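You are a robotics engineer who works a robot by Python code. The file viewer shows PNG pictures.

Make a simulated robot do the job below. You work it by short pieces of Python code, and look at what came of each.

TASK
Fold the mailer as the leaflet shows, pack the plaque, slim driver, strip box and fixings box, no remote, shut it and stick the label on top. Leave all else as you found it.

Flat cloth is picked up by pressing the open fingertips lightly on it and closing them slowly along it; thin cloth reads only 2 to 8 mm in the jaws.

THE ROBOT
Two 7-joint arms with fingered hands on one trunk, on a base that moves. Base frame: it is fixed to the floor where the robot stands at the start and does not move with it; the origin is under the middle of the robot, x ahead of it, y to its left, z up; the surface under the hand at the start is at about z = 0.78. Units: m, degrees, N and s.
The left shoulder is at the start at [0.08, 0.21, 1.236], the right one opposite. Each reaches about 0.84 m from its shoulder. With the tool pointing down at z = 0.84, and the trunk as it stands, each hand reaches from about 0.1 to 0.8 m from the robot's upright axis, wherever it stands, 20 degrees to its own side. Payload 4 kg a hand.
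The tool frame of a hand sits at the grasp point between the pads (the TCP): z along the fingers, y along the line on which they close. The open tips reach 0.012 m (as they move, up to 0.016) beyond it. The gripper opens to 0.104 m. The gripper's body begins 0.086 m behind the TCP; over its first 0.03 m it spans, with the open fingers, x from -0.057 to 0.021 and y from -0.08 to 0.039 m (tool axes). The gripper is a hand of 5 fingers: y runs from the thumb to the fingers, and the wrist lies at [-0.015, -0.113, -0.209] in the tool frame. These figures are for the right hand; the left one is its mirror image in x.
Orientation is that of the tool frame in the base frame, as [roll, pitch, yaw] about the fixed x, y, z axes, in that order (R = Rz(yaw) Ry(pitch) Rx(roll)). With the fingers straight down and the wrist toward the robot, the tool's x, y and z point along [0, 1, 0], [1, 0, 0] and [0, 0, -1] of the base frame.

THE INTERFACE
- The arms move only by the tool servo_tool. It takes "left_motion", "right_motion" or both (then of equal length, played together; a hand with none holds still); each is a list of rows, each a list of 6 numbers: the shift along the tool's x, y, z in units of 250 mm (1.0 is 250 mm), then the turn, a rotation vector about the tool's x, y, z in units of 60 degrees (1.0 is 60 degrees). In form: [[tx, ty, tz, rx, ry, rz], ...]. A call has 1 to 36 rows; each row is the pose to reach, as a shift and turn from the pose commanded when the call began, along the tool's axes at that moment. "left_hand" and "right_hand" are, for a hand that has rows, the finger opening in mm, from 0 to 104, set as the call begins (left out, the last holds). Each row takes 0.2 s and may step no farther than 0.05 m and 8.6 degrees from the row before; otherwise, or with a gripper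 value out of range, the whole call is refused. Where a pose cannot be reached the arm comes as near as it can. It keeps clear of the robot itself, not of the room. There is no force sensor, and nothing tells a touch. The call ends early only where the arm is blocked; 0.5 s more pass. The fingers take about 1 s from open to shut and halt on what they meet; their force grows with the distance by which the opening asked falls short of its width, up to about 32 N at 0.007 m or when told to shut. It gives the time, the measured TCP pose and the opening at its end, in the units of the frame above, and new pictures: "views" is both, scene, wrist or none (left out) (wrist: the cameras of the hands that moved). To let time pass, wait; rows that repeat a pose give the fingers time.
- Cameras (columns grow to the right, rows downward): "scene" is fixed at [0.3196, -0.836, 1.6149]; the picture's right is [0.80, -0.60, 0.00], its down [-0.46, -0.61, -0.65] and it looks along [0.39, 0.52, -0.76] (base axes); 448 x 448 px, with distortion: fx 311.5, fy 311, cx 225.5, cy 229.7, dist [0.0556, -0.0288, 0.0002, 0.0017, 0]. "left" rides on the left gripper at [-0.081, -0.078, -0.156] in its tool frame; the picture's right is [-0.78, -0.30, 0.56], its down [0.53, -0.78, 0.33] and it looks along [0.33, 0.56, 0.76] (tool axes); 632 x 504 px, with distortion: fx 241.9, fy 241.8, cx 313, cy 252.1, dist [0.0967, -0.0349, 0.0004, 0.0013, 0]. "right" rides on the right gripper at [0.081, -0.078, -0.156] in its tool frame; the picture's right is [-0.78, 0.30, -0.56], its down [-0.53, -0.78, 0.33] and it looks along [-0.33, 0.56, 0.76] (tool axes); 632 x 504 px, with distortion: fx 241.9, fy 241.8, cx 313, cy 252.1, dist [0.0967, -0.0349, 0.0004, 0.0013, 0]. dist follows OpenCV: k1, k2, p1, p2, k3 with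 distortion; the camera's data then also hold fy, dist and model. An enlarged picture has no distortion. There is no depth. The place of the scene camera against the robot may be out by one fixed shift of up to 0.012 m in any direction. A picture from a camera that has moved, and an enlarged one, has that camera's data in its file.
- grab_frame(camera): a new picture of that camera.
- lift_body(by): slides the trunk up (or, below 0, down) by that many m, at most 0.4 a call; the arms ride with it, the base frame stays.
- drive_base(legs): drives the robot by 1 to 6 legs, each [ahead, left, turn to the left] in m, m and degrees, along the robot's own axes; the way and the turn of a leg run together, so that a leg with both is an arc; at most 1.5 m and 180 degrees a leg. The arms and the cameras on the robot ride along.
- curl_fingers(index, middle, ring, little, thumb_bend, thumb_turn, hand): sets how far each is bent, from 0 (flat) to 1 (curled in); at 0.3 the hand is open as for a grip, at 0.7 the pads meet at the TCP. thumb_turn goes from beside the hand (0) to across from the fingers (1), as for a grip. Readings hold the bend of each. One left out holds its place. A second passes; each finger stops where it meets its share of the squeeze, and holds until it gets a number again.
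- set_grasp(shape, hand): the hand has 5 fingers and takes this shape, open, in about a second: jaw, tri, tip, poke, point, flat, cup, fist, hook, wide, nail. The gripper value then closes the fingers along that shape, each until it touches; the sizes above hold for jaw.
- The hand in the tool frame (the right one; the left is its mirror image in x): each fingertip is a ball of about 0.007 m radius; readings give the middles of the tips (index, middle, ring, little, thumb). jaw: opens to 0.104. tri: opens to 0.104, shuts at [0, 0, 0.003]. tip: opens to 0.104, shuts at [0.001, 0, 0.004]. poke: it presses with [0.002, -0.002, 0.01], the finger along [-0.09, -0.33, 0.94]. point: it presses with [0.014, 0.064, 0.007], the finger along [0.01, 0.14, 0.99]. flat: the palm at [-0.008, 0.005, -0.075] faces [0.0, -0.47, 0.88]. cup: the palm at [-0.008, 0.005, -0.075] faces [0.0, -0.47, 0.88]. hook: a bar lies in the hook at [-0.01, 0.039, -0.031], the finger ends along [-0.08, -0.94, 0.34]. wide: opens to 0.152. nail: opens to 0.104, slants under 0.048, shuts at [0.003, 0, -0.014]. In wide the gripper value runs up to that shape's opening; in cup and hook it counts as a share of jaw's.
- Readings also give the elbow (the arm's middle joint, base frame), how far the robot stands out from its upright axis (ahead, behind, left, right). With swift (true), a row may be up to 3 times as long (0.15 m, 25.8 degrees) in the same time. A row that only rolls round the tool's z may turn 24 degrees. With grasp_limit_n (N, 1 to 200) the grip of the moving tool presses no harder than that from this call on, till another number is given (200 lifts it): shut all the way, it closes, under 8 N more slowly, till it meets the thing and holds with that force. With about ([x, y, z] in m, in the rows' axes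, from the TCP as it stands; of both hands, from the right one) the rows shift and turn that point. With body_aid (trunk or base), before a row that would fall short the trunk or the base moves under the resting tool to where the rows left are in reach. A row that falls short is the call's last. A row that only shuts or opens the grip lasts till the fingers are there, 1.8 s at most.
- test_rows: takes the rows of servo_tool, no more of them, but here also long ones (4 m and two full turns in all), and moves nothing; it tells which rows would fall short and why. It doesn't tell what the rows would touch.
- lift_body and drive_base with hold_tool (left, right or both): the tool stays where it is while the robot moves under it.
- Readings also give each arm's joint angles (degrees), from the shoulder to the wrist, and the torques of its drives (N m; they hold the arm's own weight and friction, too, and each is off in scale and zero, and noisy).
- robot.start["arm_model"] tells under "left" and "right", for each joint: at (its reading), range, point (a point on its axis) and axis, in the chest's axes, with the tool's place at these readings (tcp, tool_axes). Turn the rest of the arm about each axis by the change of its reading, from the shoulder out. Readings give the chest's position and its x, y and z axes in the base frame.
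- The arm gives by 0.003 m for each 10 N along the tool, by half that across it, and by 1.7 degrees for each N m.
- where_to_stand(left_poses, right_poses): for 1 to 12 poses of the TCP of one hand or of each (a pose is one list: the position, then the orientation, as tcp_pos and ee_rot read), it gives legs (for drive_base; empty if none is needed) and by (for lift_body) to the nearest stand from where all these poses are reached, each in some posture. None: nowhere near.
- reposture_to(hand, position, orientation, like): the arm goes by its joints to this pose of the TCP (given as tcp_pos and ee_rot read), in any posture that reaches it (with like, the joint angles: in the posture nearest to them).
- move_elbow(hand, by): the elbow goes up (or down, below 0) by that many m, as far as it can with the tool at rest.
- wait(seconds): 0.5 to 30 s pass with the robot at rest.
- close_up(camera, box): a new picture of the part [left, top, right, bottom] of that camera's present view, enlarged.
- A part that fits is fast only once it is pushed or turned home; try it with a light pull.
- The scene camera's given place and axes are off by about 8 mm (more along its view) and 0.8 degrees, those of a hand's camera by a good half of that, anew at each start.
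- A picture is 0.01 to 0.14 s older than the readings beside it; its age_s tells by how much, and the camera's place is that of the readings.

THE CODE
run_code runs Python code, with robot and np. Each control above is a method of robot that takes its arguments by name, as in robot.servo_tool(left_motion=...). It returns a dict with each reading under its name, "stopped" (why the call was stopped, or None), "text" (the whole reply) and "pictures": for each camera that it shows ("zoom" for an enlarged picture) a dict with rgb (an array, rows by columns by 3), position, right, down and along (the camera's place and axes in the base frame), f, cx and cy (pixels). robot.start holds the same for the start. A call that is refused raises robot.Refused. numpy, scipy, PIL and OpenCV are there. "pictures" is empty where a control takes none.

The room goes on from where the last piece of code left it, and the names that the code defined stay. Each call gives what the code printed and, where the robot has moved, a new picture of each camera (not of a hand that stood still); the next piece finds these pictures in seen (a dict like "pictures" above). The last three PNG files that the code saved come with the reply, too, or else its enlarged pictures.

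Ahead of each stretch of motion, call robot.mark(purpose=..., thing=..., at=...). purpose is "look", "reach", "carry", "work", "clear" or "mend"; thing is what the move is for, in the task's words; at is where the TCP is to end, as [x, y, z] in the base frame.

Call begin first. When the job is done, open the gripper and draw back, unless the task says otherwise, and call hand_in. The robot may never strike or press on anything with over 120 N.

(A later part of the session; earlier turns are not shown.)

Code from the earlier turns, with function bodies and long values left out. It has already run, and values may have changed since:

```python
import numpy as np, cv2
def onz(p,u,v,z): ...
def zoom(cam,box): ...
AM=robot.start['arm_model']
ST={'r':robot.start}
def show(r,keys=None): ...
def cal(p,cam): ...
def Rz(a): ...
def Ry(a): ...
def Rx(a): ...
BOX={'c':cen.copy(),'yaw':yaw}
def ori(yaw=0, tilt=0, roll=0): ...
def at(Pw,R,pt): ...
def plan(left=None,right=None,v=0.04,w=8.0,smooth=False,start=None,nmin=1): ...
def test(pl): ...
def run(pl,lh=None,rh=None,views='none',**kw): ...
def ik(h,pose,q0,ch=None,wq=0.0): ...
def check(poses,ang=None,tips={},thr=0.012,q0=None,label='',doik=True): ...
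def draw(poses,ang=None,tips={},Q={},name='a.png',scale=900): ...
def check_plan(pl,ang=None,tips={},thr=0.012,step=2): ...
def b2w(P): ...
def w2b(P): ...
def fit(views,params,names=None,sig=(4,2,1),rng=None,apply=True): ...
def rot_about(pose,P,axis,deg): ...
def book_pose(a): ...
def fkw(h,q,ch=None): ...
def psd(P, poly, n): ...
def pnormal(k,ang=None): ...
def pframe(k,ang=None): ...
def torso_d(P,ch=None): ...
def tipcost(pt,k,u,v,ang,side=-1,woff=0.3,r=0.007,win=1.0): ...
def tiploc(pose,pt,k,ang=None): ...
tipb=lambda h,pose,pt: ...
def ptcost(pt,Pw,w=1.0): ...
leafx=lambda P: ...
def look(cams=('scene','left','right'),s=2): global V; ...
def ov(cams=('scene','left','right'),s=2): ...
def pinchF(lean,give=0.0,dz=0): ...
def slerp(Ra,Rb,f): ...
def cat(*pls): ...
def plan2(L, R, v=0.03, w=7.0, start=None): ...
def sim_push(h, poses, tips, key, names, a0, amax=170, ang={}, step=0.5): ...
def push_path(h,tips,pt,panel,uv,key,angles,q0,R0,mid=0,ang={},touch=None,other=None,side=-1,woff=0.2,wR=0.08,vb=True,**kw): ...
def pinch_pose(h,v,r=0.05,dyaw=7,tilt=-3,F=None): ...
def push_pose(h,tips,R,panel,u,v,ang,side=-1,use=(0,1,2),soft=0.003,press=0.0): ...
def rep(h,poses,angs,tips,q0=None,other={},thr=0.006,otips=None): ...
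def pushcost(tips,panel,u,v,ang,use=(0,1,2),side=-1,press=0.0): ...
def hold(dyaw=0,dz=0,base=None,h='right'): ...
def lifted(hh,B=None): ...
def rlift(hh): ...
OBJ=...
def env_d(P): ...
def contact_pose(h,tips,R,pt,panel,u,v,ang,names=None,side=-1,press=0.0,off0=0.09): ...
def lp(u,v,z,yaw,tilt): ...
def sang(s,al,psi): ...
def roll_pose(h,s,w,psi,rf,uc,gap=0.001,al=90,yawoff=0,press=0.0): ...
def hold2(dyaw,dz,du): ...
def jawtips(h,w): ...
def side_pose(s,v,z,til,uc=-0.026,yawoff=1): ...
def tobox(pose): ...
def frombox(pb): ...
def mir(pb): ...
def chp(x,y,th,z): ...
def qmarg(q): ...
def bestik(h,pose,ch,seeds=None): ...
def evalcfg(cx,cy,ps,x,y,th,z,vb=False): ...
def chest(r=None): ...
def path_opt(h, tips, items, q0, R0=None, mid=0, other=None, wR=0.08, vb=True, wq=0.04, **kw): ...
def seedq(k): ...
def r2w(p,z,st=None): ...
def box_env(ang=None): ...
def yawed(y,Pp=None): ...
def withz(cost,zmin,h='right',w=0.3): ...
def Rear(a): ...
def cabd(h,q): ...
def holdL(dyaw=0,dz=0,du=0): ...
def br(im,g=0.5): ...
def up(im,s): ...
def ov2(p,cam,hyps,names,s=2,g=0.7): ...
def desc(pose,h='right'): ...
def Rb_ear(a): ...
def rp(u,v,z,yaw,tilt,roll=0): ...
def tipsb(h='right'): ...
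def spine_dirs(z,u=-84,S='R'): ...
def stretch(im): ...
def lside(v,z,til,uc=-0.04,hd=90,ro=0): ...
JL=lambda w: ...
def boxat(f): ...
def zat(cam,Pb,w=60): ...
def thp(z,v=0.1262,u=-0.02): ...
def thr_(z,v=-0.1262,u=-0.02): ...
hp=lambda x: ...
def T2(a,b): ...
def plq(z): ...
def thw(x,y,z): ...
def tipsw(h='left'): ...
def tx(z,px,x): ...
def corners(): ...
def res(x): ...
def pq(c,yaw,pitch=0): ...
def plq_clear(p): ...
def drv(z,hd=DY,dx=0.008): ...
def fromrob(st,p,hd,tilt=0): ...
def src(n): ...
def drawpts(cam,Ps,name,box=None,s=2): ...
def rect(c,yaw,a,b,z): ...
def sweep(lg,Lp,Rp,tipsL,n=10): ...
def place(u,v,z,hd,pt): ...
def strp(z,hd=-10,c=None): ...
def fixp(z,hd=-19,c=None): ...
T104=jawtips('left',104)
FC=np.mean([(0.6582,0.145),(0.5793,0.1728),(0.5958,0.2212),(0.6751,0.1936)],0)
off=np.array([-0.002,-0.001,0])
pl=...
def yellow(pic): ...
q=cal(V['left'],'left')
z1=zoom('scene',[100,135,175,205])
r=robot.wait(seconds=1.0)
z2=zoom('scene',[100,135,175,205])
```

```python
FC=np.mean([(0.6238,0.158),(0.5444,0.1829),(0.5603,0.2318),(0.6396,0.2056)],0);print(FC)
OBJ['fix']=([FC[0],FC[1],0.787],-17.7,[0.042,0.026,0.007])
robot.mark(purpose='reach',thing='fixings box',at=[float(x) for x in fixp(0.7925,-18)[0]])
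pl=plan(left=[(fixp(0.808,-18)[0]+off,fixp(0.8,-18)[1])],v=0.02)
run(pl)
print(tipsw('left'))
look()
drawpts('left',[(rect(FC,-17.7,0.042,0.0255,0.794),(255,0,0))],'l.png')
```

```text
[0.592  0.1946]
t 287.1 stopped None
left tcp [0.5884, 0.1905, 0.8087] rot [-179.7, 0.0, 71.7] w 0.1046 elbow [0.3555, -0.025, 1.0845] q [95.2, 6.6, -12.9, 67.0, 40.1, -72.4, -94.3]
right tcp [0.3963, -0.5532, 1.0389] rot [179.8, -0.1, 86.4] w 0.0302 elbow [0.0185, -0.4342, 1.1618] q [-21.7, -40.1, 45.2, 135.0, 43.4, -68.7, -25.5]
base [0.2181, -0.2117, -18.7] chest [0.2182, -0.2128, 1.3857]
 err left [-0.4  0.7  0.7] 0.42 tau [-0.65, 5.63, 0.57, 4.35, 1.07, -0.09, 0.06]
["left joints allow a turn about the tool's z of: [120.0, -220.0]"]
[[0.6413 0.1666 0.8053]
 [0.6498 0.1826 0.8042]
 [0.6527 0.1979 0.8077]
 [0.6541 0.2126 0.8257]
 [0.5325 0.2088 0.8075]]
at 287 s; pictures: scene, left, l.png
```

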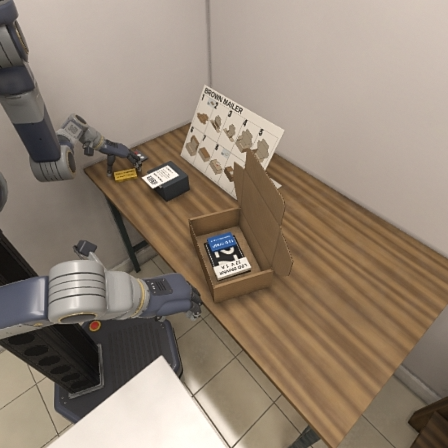

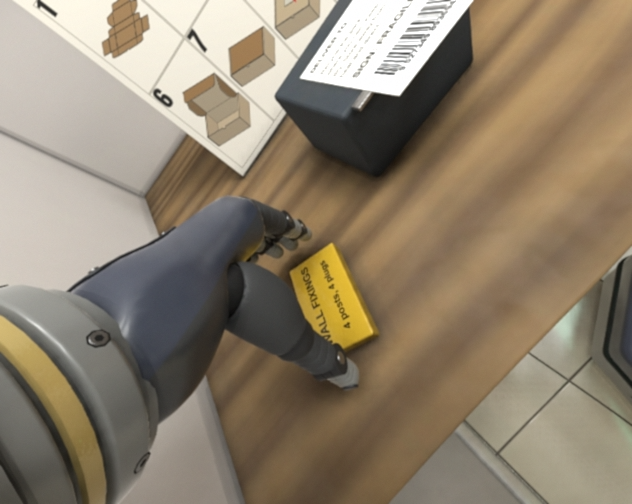

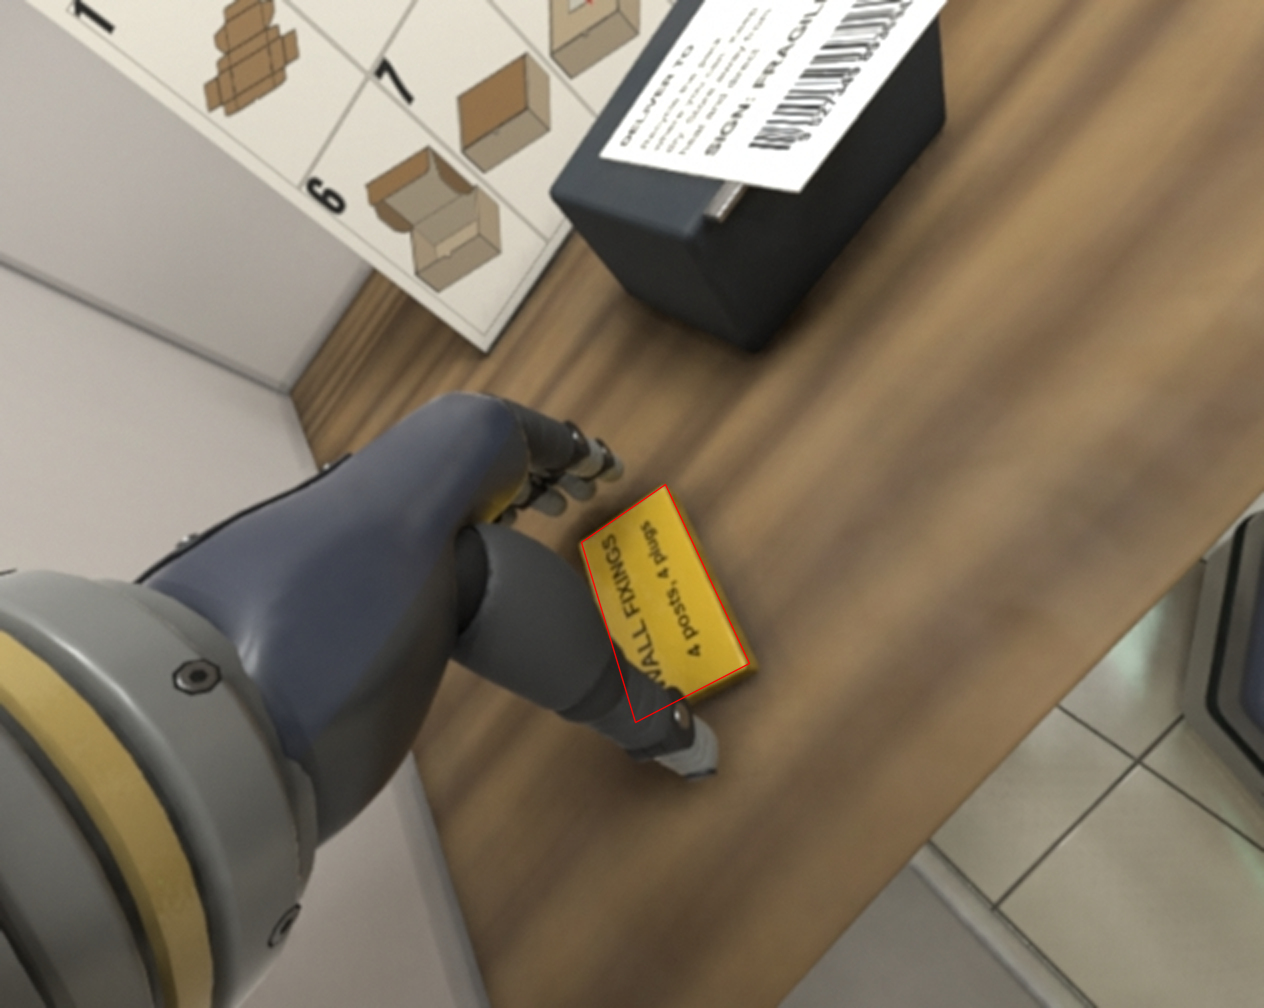

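```python
def fx(z): return (fixp(z,-18)[0]+np.array([0,-0.001,0]),fixp(z,-18)[1])
P=fx(0.7915)
run(plan(left=[P],v=0.01))
print(tipsw('left'))
if tipsw('left')[:2,2].max()<0.7905:
    run({'left':[P]},lh=0,grasp_limit_n=15)
    ZG=ST['r']['left_tcp_pos'][2]
    print(tipsw('left'), ST['r']['left_fingertips'])
    if ST['r']['left_grip_width']>0.06:
        robot.mark(purpose='carry',thing='fixings box',at=[float(x) for x in b2w([0,0.003,0.022])])
        run(plan(left=[fx(0.799)+(0.008,),fx(0.83)+(0.018,)]))
        print(ST['r']['left_fingertips'])
```

```text
t 288.1 stopped None
left tcp [0.5925, 0.1903, 0.792] rot [-179.8, 0.0, 72.1] w 0.1046 elbow [0.3619, -0.021, 1.0856] q [89.4, 7.4, -6.7, 62.8, 40.2, -69.7, -96.4]
right tcp [0.3962, -0.5531, 1.0389] rot [179.8, -0.1, 86.4] w 0.0302 elbow [0.0185, -0.4342, 1.1618] q [-21.7, -40.1, 45.2, 135.0, 43.4, -68.7, -25.5]
base [0.2181, -0.2117, -18.7] chest [0.2181, -0.2127, 1.3857]
 err left [1.7 0.5 0.5] 0.22 tau [0.18, 5.19, 0.78, 4.74, 1.08, -0.06, 0.05]
["left joints allow a turn about the tool's z of: [110.0, -220.0]"]
[[0.6455 0.1668 0.7887]
 [0.654  0.1828 0.7876]
 [0.6567 0.1981 0.7911]
 [0.6581 0.2128 0.8091]
 [0.5365 0.2082 0.7907]]
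t 289.4 stopped None
left tcp [0.5929, 0.1904, 0.7917] rot [-179.8, 0.0, 72.1] w 0.0788 elbow [0.3619, -0.021, 1.0856] q [89.4, 7.4, -6.7, 62.6, 40.3, -69.6, -96.4]
right tcp [0.3961, -0.5532, 1.0389] rot [179.8, -0.1, 86.4] w 0.0302 elbow [0.0185, -0.4342, 1.1618] q [-21.7, -40.1, 45.2, 135.0, 43.4, -68.7, -25.5]
base [0.2181, -0.2117, -18.7] chest [0.218, -0.2127, 1.3857]
 err left [2.1 0.6 0.2] 0.22 tau [-0.51, 5.32, 0.67, 4.49, 1.15, -0.1, 0.0]
["left joints allow a turn about the tool's z of: [110.0, -220.0]"]
[[0.6353 0.1704 0.7878]
 [0.6418 0.1865 0.7874]
 [0.6468 0.2023 0.7918]
 [0.6483 0.216  0.805 ]
 [0.5481 0.2046 0.7891]] [[-0.006, 0.0465, 0.0037], [0.0113, 0.0478, 0.0041], [0.0279, 0.0476, -0.0003], [0.0414, 0.0448, -0.0135], [-0.0003, -0.047, 0.0028]]
t 290.6 stopped None
left tcp [0.5917, 0.1893, 0.831] rot [-179.7, 0.0, 72.1] w 0.0791 elbow [0.361, -0.0254, 1.0853] q [89.2, 5.7, -6.2, 72.0, 38.4, -75.6, -91.5]
right tcp [0.3962, -0.5531, 1.0389] rot [179.8, -0.1, 86.4] w 0.0302 elbow [0.0185, -0.4342, 1.1618] q [-21.7, -40.1, 45.2, 135.0, 43.4, -68.7, -25.5]
base [0.2181, -0.2117, -18.7] chest [0.2181, -0.2127, 1.3857]
 err left [ 0.9 -0.5  1. ] 0.32 tau [-0.33, 5.65, 0.54, 4.25, 1.35, -0.03, -0.02]
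["left joints allow a turn about the tool's z of: [120.0, -220.0]"]
[[-0.006, 0.0465, 0.0037], [0.0113, 0.0478, 0.0041], [0.0279, 0.0476, -0.0003], [0.0414, 0.0448, -0.0135], [-0.0012, -0.0471, 0.0029]]
at 291 s; pictures: scene, left
```

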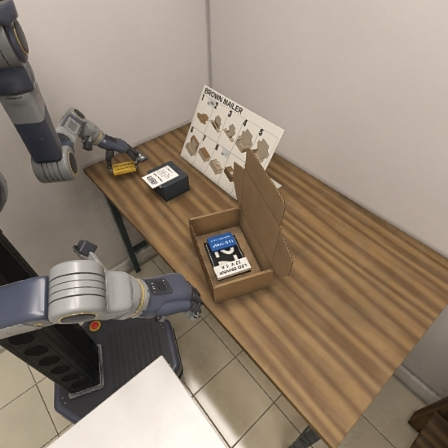

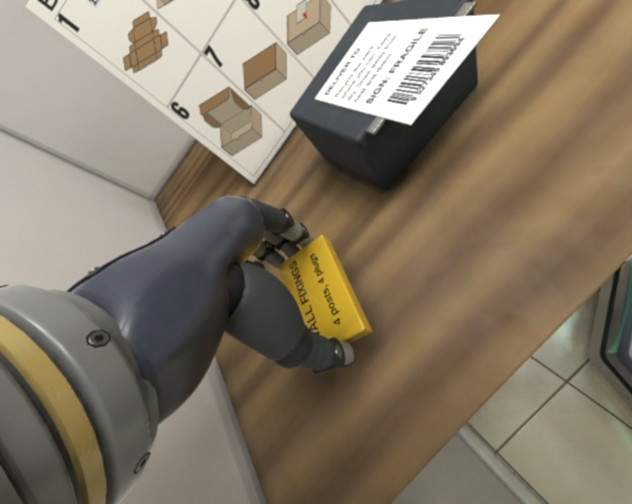

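```python
TF=np.array(ST['r']['left_fingertips']);OBJ.pop('fix',None)
PF=[0.0045,0.0,0.0107]
E=place(-3,3,0.7935,0,PF)
W=[(np.array([0.585,0.155,0.89]),ori(-18,0,0)),(np.array([0.60,-0.08,0.925]),ori(-18,0,0)),place(-12,50,0.915,0,PF),place(-6,5,0.87,0,PF)+(0.03,),place(-5,3,0.822,0,PF)+(0.025,)]
pl=plan(left=W,v=0.045,smooth=True)
Q=check_plan(cat(pl,{'left':[E]}),tips={'left':TF},thr=0.025,step=2)
check({'left':E},tips={'left':jawtips('left',92)},thr=0.025,q0=Q)
test(cat(pl,{'left':[E]}))
```

```text
0 l q[89, 1, -6, 84, 37, -82, -86] el[0.35, -0.05, 1.09]; r q[-22, -40, 46, 135, 44, -69, -26] el[0.02, -0.44, 1.16]; LR arm-arm 322
2 l q[87, -9, -9, 99, 35, -83, -80] el[0.33, -0.1, 1.09]; r q[-22, -40, 46, 135, 44, -69, -26] el[0.02, -0.44, 1.16]; LR arm-cam 289
4 l q[84, -23, -16, 110, 29, -76, -73] el[0.3, -0.16, 1.12]; r q[-22, -40, 46, 135, 44, -69, -26] el[0.02, -0.44, 1.16]; LR arm-cam 225
6 l q[81, -36, -27, 115, 18, -64, -66] el[0.26, -0.2, 1.15]; r q[-22, -40, 46, 135, 44, -69, -26] el[0.02, -0.44, 1.16]; LR arm-arm 173
8 l q[82, -45, -42, 112, 2, -52, -55] el[0.25, -0.23, 1.18]; r q[-22, -40, 46, 135, 44, -69, -26] el[0.02, -0.44, 1.16]; LR arm-arm 132
10 l q[89, -52, -57, 102, -18, -42, -44] el[0.26, -0.26, 1.21]; r q[-22, -40, 46, 135, 44, -69, -26] el[0.02, -0.44, 1.16]; LR arm-arm 102
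12 l q[96, -60, -63, 89, -35, -34, -34] el[0.29, -0.29, 1.24]; r q[-22, -40, 46, 135, 44, -69, -26] el[0.02, -0.44, 1.16]; LR arm-arm 80
14 l q[100, -63, -62, 78, -49, -24, -23] el[0.3, -0.3, 1.26]; l.mid0-lid 24; r q[-22, -40, 46, 135, 44, -69, -26] el[0.02, -0.44, 1.16]; LR arm-arm 72
16 l q[104, -60, -58, 67, -55, -15, -20] el[0.32, -0.3, 1.25]; l.mid0-lid 23; r q[-22, -40, 46, 135, 44, -69, -26] el[0.02, -0.44, 1.16]; LR arm-cam 71
18 l q[107, -50, -64, 54, -68, -13, 3] el[0.33, -0.27, 1.2]; l.mid2-table 12; l.mid2-base 11; l.th0-F 25; l.mid0-B 20; r q[-22, -40, 46, 135, 44, -69, -26] el[0.02, -0.44, 1.16]; LR arm-cam 96
 l q[107, -50, -64, 54, -68, -13, 3] el[0.33, -0.27, 1.2]; l.mid2-table 12; l.mid2-base 11; l.th1-F 22; l.mid0-B 18
every row is in reach
left fingertips at the last pose, as now bent (base frame): [[0.708, -0.403, 0.8], [0.715, -0.387, 0.8], [0.72, -0.371, 0.804], [0.721, -0.357, 0.817], [0.621, -0.369, 0.801]]
at 291 s; pictures: scene
```

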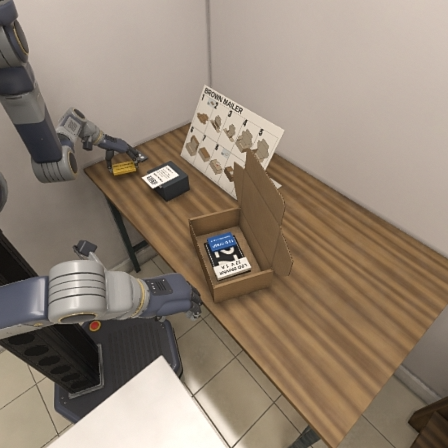

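```python
run(pl)
print(tipsb('left').round(1))
look();ov(['left'])
q=cal(V['left'],'left')
```

```text
t 295.2 stopped None
left tcp [0.6652, -0.3827, 0.8343] rot [-179.9, 0.1, 71.7] w 0.0788 elbow [0.3059, -0.2542, 1.1826] q [99.7, -46.3, -74.0, 62.1, -55.9, -23.1, 4.0]
right tcp [0.3973, -0.5552, 1.0394] rot [179.8, -0.2, 86.4] w 0.0302 elbow [0.0202, -0.4357, 1.1645] q [-21.7, -40.1, 45.2, 134.9, 43.4, -68.7, -25.5]
base [0.2181, -0.2117, -18.7] chest [0.218, -0.2149, 1.3851]
 err left [2.5 0.4 1.6] 0.16 tau [0.1, -10.29, -2.49, 3.24, 0.17, 0.61, -0.06]
["left joints allow a turn about the tool's z of: [30.0, 0.0]"]
[[ 43.8  -6.4  48. ]
 [ 45.1  10.9  47.6]
 [ 44.5  26.2  51.7]
 [ 42.2  41.   65.1]
 [-48.9  -0.2  48.7]]
at 295 s; pictures: scene, left, l.png
```

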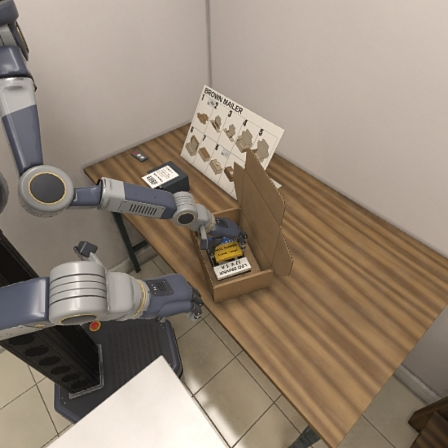

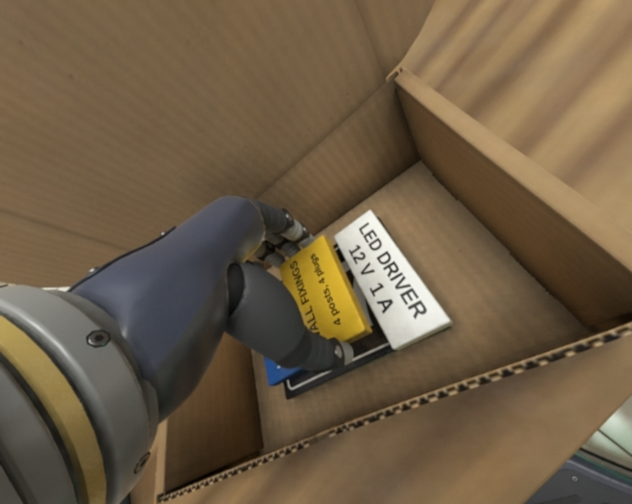

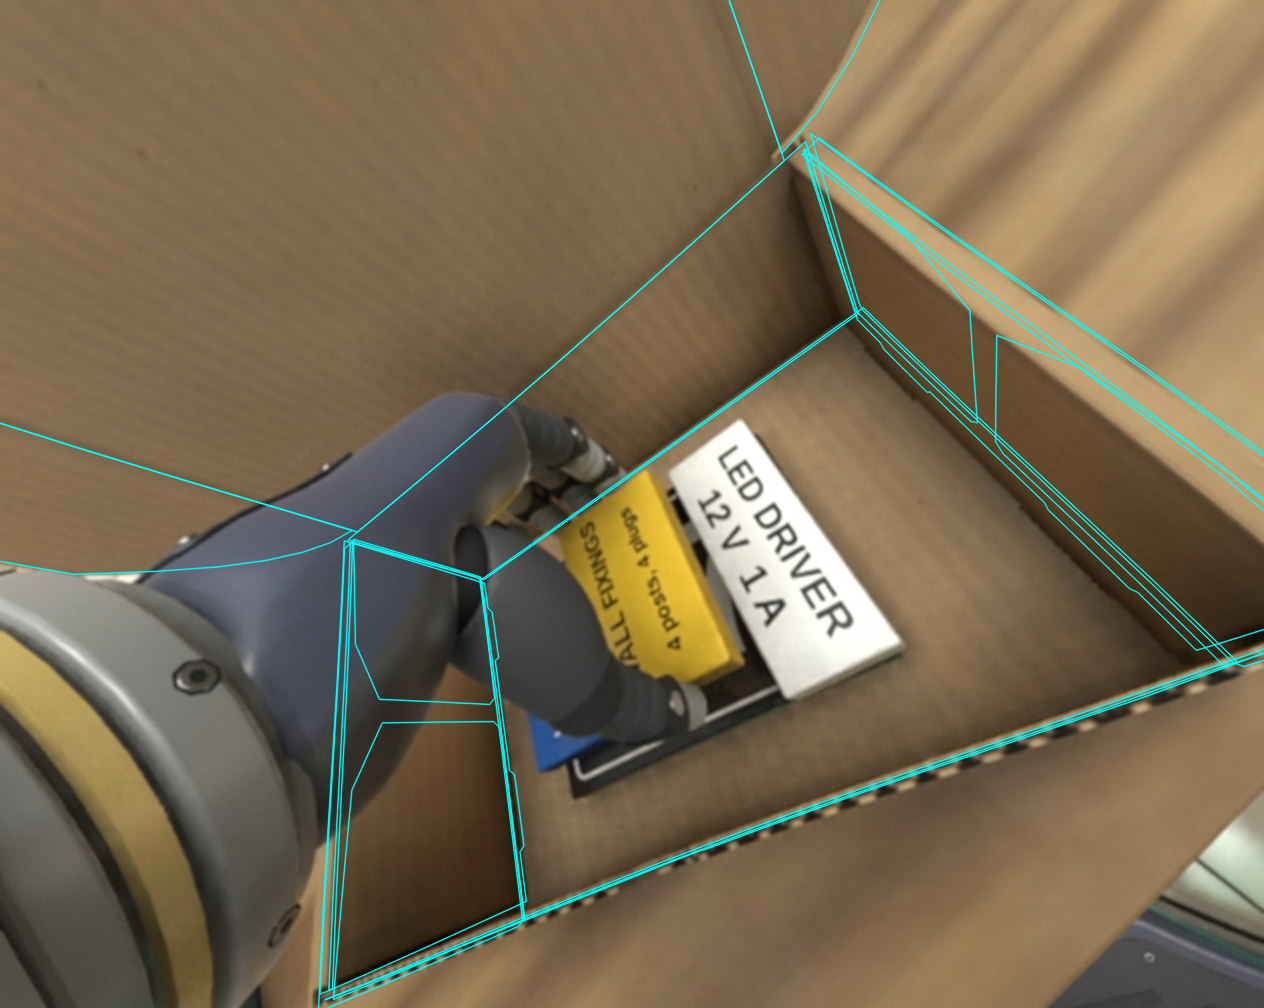

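```python
def pb(px,z,s=2,cam='left'): return (w2b(onz(cal(V[cam],cam),(px[0]+.5)/s-.5,(px[1]+.5)/s-.5,z))*1000).round(1)
for n,px,z in [('drv',(670,470),0.805),('drv',(788,697),0.805),('drv',(902,645),0.805),('drv',(741,420),0.805),('strip',(538,768),0.8035),('fix',(642,468),0.8366),('fix',(733,660),0.8366),('plq',(575,795),0.7935)]:
    print(n,pb(px,z))
fit([(V['left'],'left')],['x','y','yaw'],apply=False)
fit([(V['scene'],'scene')],['x','y','yaw'],apply=False)
z1=zoom('left',[250,200,470,410])
```

```text
drv [ 55.2 -22.8  22.5]
drv [-55.7 -26.2  22.5]
drv [-55.  -67.   22.5]
drv [ 55.7 -63.   22.5]
strip [-39.1  92.   21. ]
fix [ 40.7 -21.   54.1]
fix [-44.9 -23.8  54.1]
plq [-53.5  82.7  11. ]
fit [ 0.6711 -0.3796  0.7825] {'yaw': -18.42, 'roll': 0.0, 'pitch': 0.0} {} 772.7
fit [ 0.6695 -0.3821  0.7825] {'yaw': -19.12, 'roll': 0.0, 'pitch': 0.0} {} 740.7
at 295 s; pictures: 892_zoom.png
```

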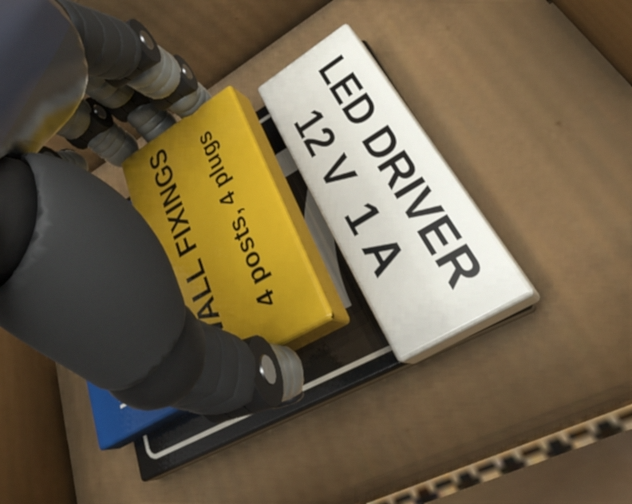

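```python
E=place(-5,6,0.7920,0,PF)
run(plan(left=[place(-5,6,0.807,0,PF)+(0.015,),E+(0.009,)]))
print(tipsb('left').round(1))
if abs(ST['r']['left_tcp_pos'][2]-0.8042)<0.003:
    robot.mark(purpose='clear',thing='fixings box',at=[float(x) for x in place(-10,10,0.90,0,PF)[0]])
    run({'left':[E]},lh=95)
    print(tipsb('left').round(1))
z1=zoom('left',[250,200,470,410])
```

```text
t 296.2 stopped None
left tcp [0.6661, -0.3789, 0.8057] rot [180.0, 0.1, 71.7] w 0.0788 elbow [0.3182, -0.2497, 1.1778] q [103.3, -44.4, -73.5, 55.5, -60.2, -18.4, 7.8]
right tcp [0.3968, -0.555, 1.0397] rot [179.8, -0.2, 86.4] w 0.0302 elbow [0.0202, -0.4357, 1.1645] q [-21.7, -40.1, 45.1, 134.9, 43.4, -68.6, -25.5]
base [0.2181, -0.2117, -18.7] chest [0.2165, -0.2157, 1.3854]
 err left [2.5 1.3 3. ] 0.13 tau [-0.11, -10.53, -1.61, 1.63, 0.0, 0.48, 0.01]
["left joints allow a turn about the tool's z of: [0.0, 0.0]"]
[[ 43.4  -2.5  19.5]
 [ 44.8  14.8  19.1]
 [ 44.2  30.1  23.2]
 [ 41.8  44.9  36.6]
 [-49.3   3.7  20. ]]
t 297.7 stopped None
left tcp [0.6651, -0.3792, 0.8041] rot [180.0, 0.1, 71.7] w 0.0938 elbow [0.3162, -0.2503, 1.1753] q [103.2, -44.3, -73.3, 55.4, -60.3, -18.2, 8.0]
right tcp [0.3972, -0.5552, 1.0395] rot [179.8, -0.2, 86.4] w 0.0302 elbow [0.0202, -0.4357, 1.1645] q [-21.7, -40.1, 45.2, 134.9, 43.4, -68.7, -25.5]
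base [0.2181, -0.2117, -18.7] chest [0.217, -0.216, 1.3852]
 err left [1.5 1.  1.4] 0.13 tau [-0.03, -10.78, -1.91, 2.47, 0.12, 0.55, -0.04]
["left joints allow a turn about the tool's z of: [0.0, 0.0]"]
[[ 51.3  -4.   17.5]
 [ 52.3  13.9  18.4]
 [ 51.6  30.6  22.4]
 [ 48.5  44.5  38. ]
 [-58.    3.8  18.8]]
at 298 s; pictures: scene, left, 895_zoom.png
```

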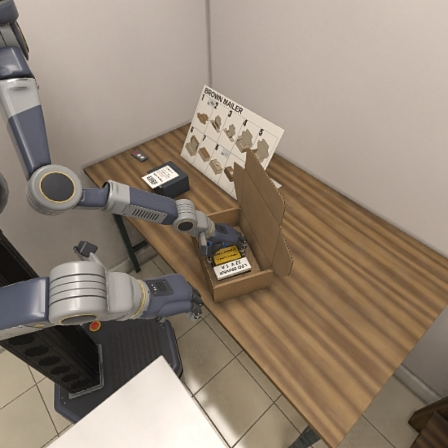

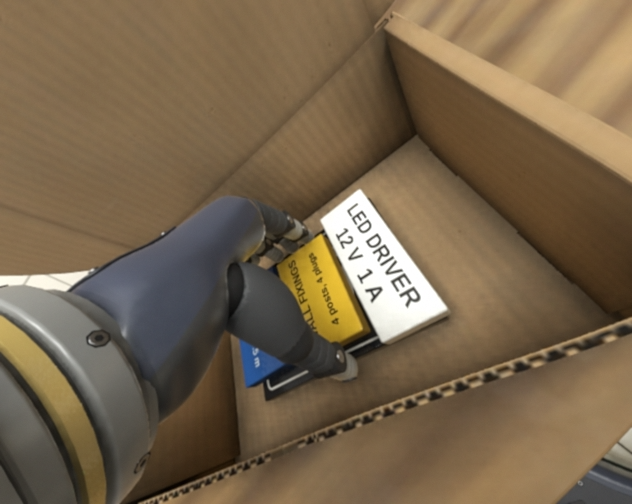

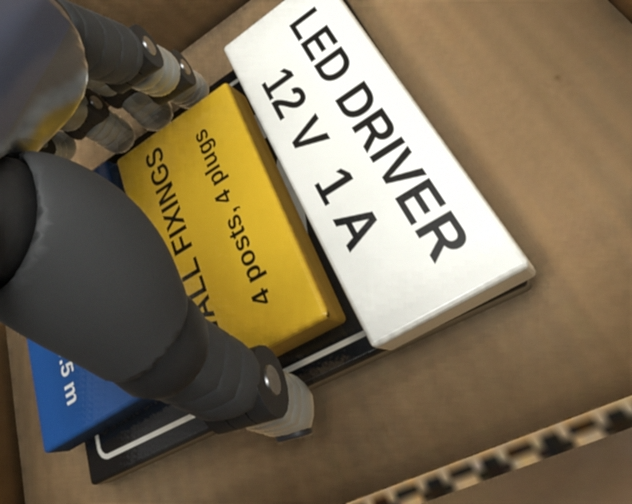

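```python
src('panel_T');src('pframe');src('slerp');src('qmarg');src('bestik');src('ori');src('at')
BOX['c'][:2]=[0.6695,-0.3818];BOX['yaw']=-18.6
def grip(h,k,u,v,phi,ang,angh=None,sg=None,psi=0.0,back=0.0):
    # pinch on panel k, thumb on the inner face. phi: approach from +u toward sg*v. angh: the angles that the hand's turn follows
    sg=sg or (1 if h=='left' else -1)
    Rk,tk=pframe(k,ang);Rh,_=pframe(k,angh or ang)
    a=-(np.cos(np.radians(phi))*Rh[:,0]+sg*np.sin(np.radians(phi))*Rh[:,1]);y=-Rh[:,2]
    R=np.stack([np.cross(y,a),y,a],1)@Rx(psi)
    P=tk+Rk@np.array([u,v,0])/1e3-a*back
    return at(P,R,[0,0,0.0035])
def track(h,poses,q0):
    Q=[];q=np.array(q0,float)
    for p in poses:
        q,e,pts=ik(h,p,q);Q.append(np.r_[q,e*1000])
    return np.array(Q)
lim={h:np.array(AM[h]['range']) for h in ('left','right')}
for h in ('left','right'):
  sg=1 if h=='left' else -1
  for phi,v in ((0,30),(20,60),(45,90),(70,95),(90,95)):
    ps=[]
    for f in np.linspace(0,1,9):
        tau=97*f;be=8*f;lead=(25-40*f)
        ps.append(grip(h,'tuck',403,sg*v,phi,dict(lid=be,tuck=tau),dict(lid=be,tuck=tau+lead)))
    pre=plan(**{h:[ps[0]]})[h]
    q=track(h,pre,ST['r'][h+'_joint angles'])[-1,:7]
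    Q=track(h,ps,q)
    print(h,phi,'start',Q[0,:7].round().astype(int),'end',Q[-1,:7].round().astype(int),'err',Q[:,7].max().round(1),'marg',np.minimum(Q[:,:7]-lim[h][:,0],lim[h][:,1]-Q[:,:7]).min().round(),'el',fkw(h,Q[-1,:7])[2][3].round(2),'cab',cabd(h,Q[-1,:7]))
```

```text
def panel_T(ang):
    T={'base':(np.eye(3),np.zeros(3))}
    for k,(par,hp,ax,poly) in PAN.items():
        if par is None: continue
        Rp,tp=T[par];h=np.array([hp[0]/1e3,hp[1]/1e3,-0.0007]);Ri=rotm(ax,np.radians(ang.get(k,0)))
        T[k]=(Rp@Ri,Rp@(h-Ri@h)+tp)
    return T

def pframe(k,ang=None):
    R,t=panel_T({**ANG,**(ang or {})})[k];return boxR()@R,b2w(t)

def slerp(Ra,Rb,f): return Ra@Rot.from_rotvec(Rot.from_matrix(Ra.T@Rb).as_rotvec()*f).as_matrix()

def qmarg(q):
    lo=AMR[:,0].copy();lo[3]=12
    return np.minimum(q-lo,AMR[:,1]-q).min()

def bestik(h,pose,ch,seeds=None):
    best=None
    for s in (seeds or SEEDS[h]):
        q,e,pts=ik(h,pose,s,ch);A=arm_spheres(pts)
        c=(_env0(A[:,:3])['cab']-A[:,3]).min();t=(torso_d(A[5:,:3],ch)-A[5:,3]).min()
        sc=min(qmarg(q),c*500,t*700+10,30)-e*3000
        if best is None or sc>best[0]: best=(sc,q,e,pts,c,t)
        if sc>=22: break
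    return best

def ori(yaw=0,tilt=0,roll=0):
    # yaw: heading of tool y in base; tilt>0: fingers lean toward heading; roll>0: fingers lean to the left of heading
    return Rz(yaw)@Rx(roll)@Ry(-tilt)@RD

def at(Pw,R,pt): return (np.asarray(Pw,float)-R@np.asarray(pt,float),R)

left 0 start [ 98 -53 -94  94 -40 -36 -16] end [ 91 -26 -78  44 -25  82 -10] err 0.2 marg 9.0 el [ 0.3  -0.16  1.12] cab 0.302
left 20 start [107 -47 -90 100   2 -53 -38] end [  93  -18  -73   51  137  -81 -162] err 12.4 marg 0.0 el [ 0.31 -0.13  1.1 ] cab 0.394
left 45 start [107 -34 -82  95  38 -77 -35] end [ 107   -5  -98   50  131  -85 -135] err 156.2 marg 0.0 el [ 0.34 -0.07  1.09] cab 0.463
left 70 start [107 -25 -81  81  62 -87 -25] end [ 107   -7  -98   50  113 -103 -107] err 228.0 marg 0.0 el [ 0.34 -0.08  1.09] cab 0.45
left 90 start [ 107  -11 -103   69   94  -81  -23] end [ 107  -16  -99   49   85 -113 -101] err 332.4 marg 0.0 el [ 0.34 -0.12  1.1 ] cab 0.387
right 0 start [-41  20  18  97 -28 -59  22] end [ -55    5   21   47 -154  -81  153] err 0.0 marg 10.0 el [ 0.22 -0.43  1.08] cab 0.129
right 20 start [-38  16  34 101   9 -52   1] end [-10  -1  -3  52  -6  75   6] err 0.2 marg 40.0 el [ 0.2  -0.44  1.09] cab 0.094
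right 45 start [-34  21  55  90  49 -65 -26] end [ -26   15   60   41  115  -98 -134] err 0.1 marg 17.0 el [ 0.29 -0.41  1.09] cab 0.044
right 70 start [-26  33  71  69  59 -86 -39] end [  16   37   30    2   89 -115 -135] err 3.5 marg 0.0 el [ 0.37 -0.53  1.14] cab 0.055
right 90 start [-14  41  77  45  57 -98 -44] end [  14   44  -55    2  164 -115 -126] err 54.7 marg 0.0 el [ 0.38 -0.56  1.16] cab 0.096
at 298 s; pictures: none, as the robot has not moved
```

```python
TP3={h:jawtips(h,3) for h in ('left','right')}
WK={'left':'wL','right':'wR'};SG={'left':1,'right':-1}
def wgrip(h,th,be,lead,phi,r=120,d=60,back=0,tuck=55):
    a=dict(lid=be,wL=th,wR=th,tuck=tuck);ah=dict(a);ah[WK[h]]=th+lead
    return grip(h,WK[h],174.8+r,SG[h]*(122.7+d),phi,a,ah,back=back)
def wseq(phi0=50,phi1=42,l0=25,l1=-20,bmax=45):
    S=[]
    for f in np.linspace(0,1,7): S.append((95*f,0,l0+(l1-l0)*f,phi0))
    for f in np.linspace(0,1,5)[1:]: S.append((95-3*f,bmax*f,l1,phi0+(phi1-phi0)*f))
    return S
Q={'left':[50,15,-55,90,45,-75,-60],'right':[-30,15,45,95,35,-65,-20]}
for th,be,lead,phi in wseq():
    ps={h:wgrip(h,th,be,lead,phi) for h in WK}
    Q=check(ps,dict(lid=be,wL=th,wR=th,tuck=55),TP3,0.012,Q,'%.0f %.0f'%(th,be))
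draw(ps,dict(lid=be,wL=th,wR=th,tuck=55),TP3,Q,'a.png')
th,be,lead,phi=wseq()[6];ps={h:wgrip(h,th,be,lead,phi) for h in WK};Q=check(ps,dict(lid=be,wL=th,wR=th,tuck=55),TP3,0.0,Q)
draw(ps,dict(lid=be,wL=th,wR=th,tuck=55),TP3,Q,'b.png')
```

```text
0 0 l q[44, 11, -38, 83, 42, -42, 21] el[0.39, -0.01, 1.09]; l.ring2-wL -3; r q[-27, 16, 54, 82, 37, -56, 0] el[0.29, -0.41, 1.09]; r.ring2-wR -3; LR arm-arm 278
16 0 l q[43, 3, -37, 90, 27, -39, 33] el[0.35, -0.03, 1.09]; l.ring2-wL -2; r q[-38, 6, 55, 89, 32, -44, 19] el[0.24, -0.42, 1.09]; r.ring2-wR -2; LR arm-arm 269
32 0 l q[41, -3, -38, 95, 8, -35, 51] el[0.32, -0.04, 1.09]; l.ring2-wL -0; r q[-47, -4, 51, 95, 13, -35, 51] el[0.19, -0.44, 1.09]; r.ring2-wR -0; LR arm-arm 285
48 0 l q[42, -8, -44, 98, -16, -34, 75] el[0.3, -0.05, 1.09]; l.mid2-wL 1; r q[-46, -8, 38, 98, -14, -36, 85] el[0.17, -0.46, 1.09]; r.mid2-wR 1; LR cam-cam 244
63 0 l q[45, -11, -55, 98, -39, -39, 99] el[0.29, -0.06, 1.09]; l.idx2-wL 1; r q[-45, -8, 28, 99, -34, -44, 109] el[0.17, -0.46, 1.09]; r.idx2-wR 1; LR wristj-wristj 175
79 0 l q[50, -9, -69, 95, -54, -51, 120] el[0.3, -0.05, 1.09]; l.idx2-wL 0; r q[-47, -5, 22, 97, -46, -56, 124] el[0.18, -0.45, 1.09]; r.idx2-wR 0; LR wristj-wristj 84
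95 0 l q[77, -11, -103, 90, -62, -62, 131] el[0.31, -0.07, 1.09]; l.idx2-wL -0; r q[-49, 0, 18, 92, -54, -67, 134] el[0.21, -0.44, 1.08]; r.idx2-wR -0; LR wristj-wristj -7
94 11 l q[53, 16, -112, 87, -52, -81, 163] el[0.42, 0.03, 1.1]; l.idx2-wL -1; r q[-52, -7, 14, 90, -66, -64, 154] el[0.17, -0.47, 1.09]; r.idx2-wR -1; LR wristj-wristj -3
94 22 l q[95, 9, -147, 79, -75, -73, 172] el[0.36, 0.02, 1.09] FAIL 0.015; l.idx2-wL -1; r q[-10, -11, -23, 82, -89, -57, 172] el[0.15, -0.44, 1.09] FAIL 0.007; r.idx2-wR -1; LR wristj-wristj 1
93 34 l q[90, 9, -147, 69, -84, -78, 172] el[0.37, 0.02, 1.09] FAIL 0.099; l.idx2-wL -1; r q[-60, -11, 12, 72, -90, -71, 172] el[0.17, -0.49, 1.09] FAIL 0.102; r.idx2-wR -1; LR wristj-wristj 4
92 45 l q[72, 7, -134, 55, -90, -85, 172] el[0.37, 0.01, 1.09] FAIL 0.180; l.lit2-eFL 11; l.lit2-oL 6; l.lit2-sL 6; l.lit2-iL 10; l.idx2-wL -1; r q[-96, -10, 35, 58, -90, -83, 172] el[0.2, -0.5, 1.09] FAIL 0.185; r.lit2-eFR 11; r.lit2-oR 6; r.lit2-sR 6; r.lit2-iR 10; r.idx2-wR -1; LR wristj-wristj 8
 l q[88, -6, -118, 90, -59, -66, 133] el[0.33, -0.06, 1.09]; l.idx2-wL -0; r q[-88, 1, 58, 92, -54, -67, 133] el[0.21, -0.44, 1.08]; r.idx2-wR -0; LR wristj-wristj -7
at 298 s; pictures: a.png, b.png
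```

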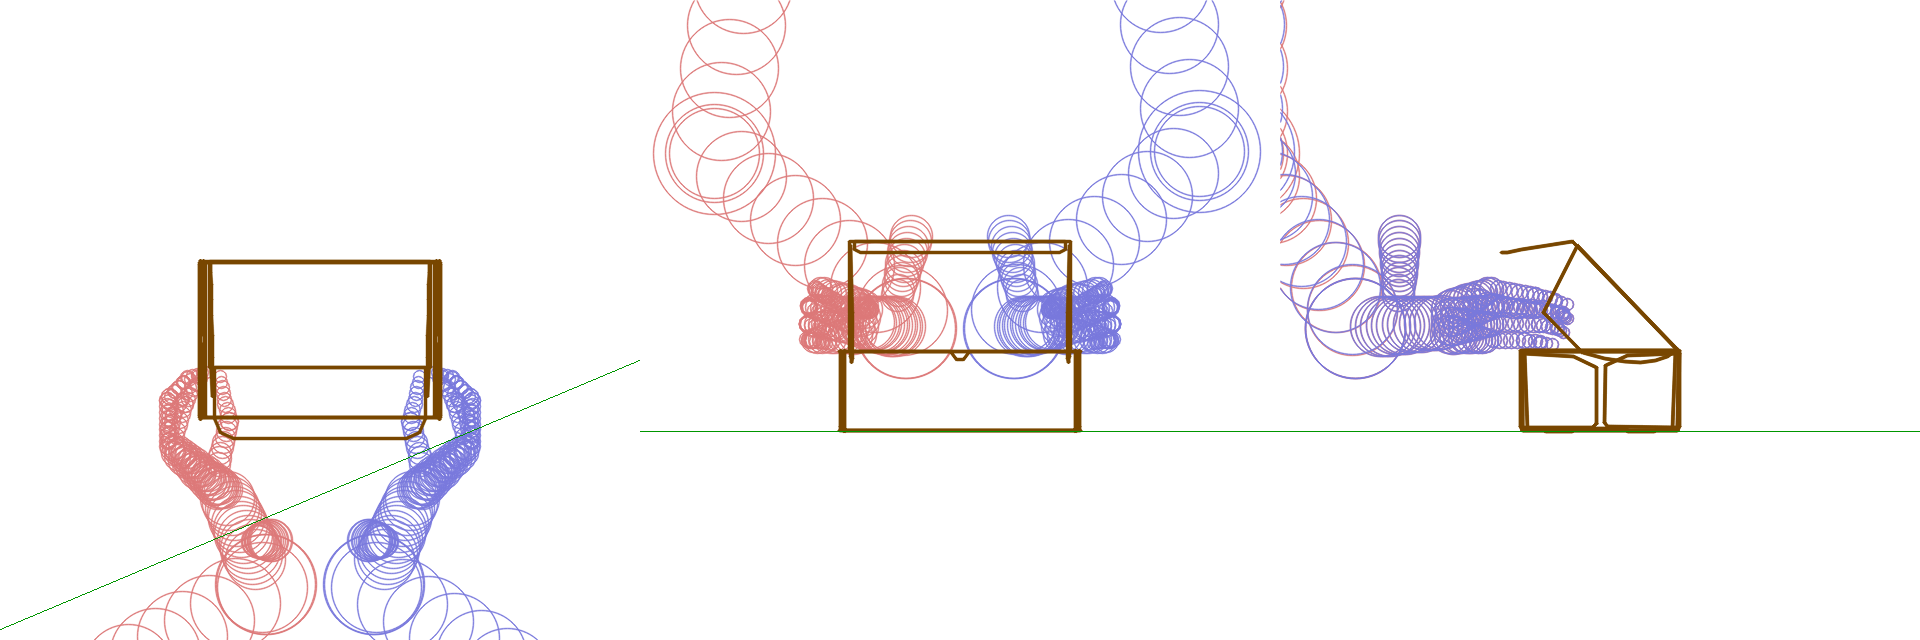

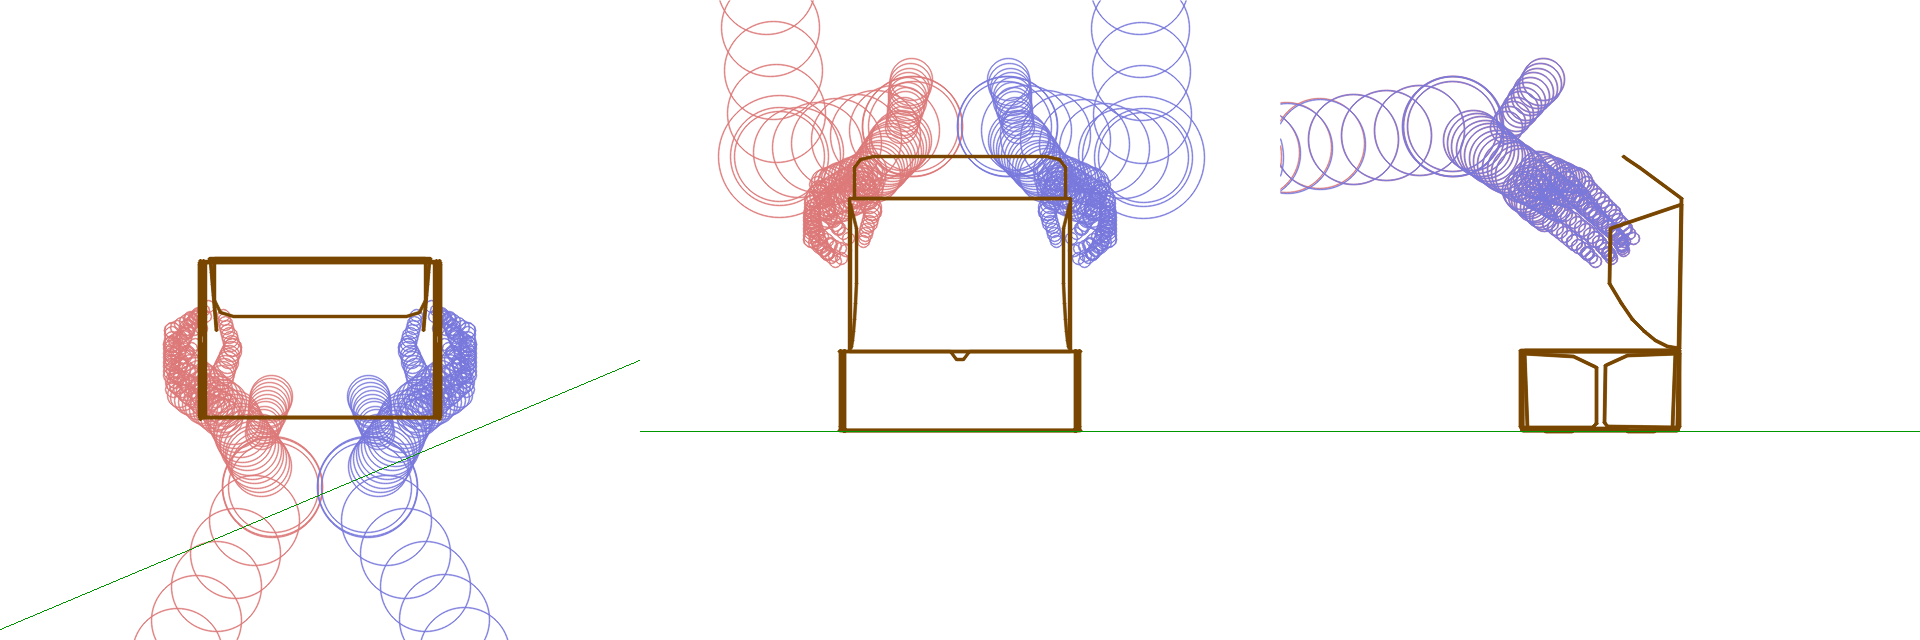

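```python
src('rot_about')
def tgrip(tau,be,lead,back=0,phi=15,v=-55): return grip('right','tuck',403,v,phi,dict(lid=be,tuck=tau),dict(lid=be,tuck=tau+lead),back=back)
def wg(h,th,lead,back=0,phi=65): return wgrip(h,th,0,lead,phi,r=112,d=58,back=back)
SW=52;TSW={h:jawtips(h,SW) for h in WK}
def strad(h,th,be,gap=0.0,back=0,bh=None,hd=35,rl=50,r=122,d=45,tips=None):
    s=SG[h];a=dict(lid=be,wL=th,wR=th)
    Rk,tk=pframe(WK[h],a);P=tk+Rk@np.array([174.8+r,s*(122.7+d),-(8.2+gap)])/1e3
    R=Rz(BOX['yaw'])@Ry(-(be if bh is None else bh))@ori(-s*hd,0,-s*rl)
    T=(tips if tips is not None else TSW[h])[4]
    return at(P-R[:,2]*back,R,T)
Q={'left':[50,15,-55,90,45,-75,-60],'right':[-30,15,45,95,35,-65,-20]}
print('wings')
for f in np.linspace(0,1,5):
    th=88*f;ps={h:wg(h,th,25-50*f) for h in WK}
    Q=check(ps,dict(lid=0,wL=th,wR=th,tuck=55),TP3,0.008,Q,'%.0f'%th)
print('straddle')
for th,be,gap,back in [(45,0,10,0.05),(45,0,10,0),(70,0,0,0),(94,0,0,0),(94,20,0,0),(93,40,0,0),(92,60,0,0)]:
    ps={h:strad(h,th,be,gap,back) for h in WK};a=dict(lid=be,wL=th,wR=th,tuck=55)
    Q=check(ps,a,TSW,0.015,Q,'%.0f %.0f'%(th,be))
    print('    idx on lid',tiploc(ps['left'],TSW['left'][0],'lid',a),tiploc(ps['left'],TSW['left'][1],'lid',a))
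    if (th,be)==(94,0): draw(ps,a,TSW,Q,'a.png')
draw(ps,a,TSW,Q,'b.png')
```

```text
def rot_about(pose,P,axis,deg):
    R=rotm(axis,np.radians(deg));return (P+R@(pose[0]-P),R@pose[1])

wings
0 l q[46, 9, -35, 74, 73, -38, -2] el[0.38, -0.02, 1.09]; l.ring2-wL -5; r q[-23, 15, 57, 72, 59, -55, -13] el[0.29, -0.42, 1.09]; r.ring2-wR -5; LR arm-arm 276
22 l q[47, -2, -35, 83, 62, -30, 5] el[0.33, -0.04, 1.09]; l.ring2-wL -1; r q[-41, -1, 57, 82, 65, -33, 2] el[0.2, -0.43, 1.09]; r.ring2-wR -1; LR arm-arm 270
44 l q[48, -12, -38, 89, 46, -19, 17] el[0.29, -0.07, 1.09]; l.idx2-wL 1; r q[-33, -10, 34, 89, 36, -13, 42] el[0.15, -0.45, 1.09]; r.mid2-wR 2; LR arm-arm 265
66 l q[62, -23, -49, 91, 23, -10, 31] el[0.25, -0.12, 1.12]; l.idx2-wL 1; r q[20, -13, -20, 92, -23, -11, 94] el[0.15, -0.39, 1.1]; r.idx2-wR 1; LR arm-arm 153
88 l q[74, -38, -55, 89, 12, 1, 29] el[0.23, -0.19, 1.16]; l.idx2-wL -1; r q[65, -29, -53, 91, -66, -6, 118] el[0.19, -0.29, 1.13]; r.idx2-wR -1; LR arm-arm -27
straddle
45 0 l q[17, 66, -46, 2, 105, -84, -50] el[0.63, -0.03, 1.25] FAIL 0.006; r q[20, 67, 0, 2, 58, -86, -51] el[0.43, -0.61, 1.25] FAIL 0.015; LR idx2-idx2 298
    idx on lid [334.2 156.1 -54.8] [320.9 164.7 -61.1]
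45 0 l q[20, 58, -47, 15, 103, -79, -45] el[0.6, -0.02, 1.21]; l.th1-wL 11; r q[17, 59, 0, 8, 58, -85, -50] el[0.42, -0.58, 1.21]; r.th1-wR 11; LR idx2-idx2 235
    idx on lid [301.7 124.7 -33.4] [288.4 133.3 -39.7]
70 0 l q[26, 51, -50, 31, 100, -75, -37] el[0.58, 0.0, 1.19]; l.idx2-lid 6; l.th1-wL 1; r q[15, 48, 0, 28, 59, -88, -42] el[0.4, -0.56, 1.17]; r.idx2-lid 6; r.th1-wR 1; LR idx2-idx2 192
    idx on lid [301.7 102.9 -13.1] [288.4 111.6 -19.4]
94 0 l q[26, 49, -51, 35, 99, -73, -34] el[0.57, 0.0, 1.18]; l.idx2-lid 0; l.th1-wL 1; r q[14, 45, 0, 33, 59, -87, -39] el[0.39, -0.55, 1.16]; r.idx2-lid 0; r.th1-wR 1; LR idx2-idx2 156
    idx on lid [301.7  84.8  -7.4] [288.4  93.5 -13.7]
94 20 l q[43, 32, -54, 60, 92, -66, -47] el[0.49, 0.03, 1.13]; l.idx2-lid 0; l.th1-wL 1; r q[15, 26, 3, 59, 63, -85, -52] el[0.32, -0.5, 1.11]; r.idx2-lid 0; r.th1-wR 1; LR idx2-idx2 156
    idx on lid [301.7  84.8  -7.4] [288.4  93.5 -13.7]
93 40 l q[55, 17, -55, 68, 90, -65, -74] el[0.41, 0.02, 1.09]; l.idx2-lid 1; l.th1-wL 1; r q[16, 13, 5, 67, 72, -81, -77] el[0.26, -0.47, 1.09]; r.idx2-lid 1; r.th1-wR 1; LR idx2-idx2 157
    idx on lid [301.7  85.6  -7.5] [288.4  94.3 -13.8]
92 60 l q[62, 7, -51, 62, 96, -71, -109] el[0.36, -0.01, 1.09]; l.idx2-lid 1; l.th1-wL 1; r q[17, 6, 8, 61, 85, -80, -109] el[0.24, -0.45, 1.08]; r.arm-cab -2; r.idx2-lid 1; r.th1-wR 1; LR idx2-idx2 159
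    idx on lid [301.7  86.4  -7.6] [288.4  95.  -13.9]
at 298 s; pictures: a.png, b.png
```

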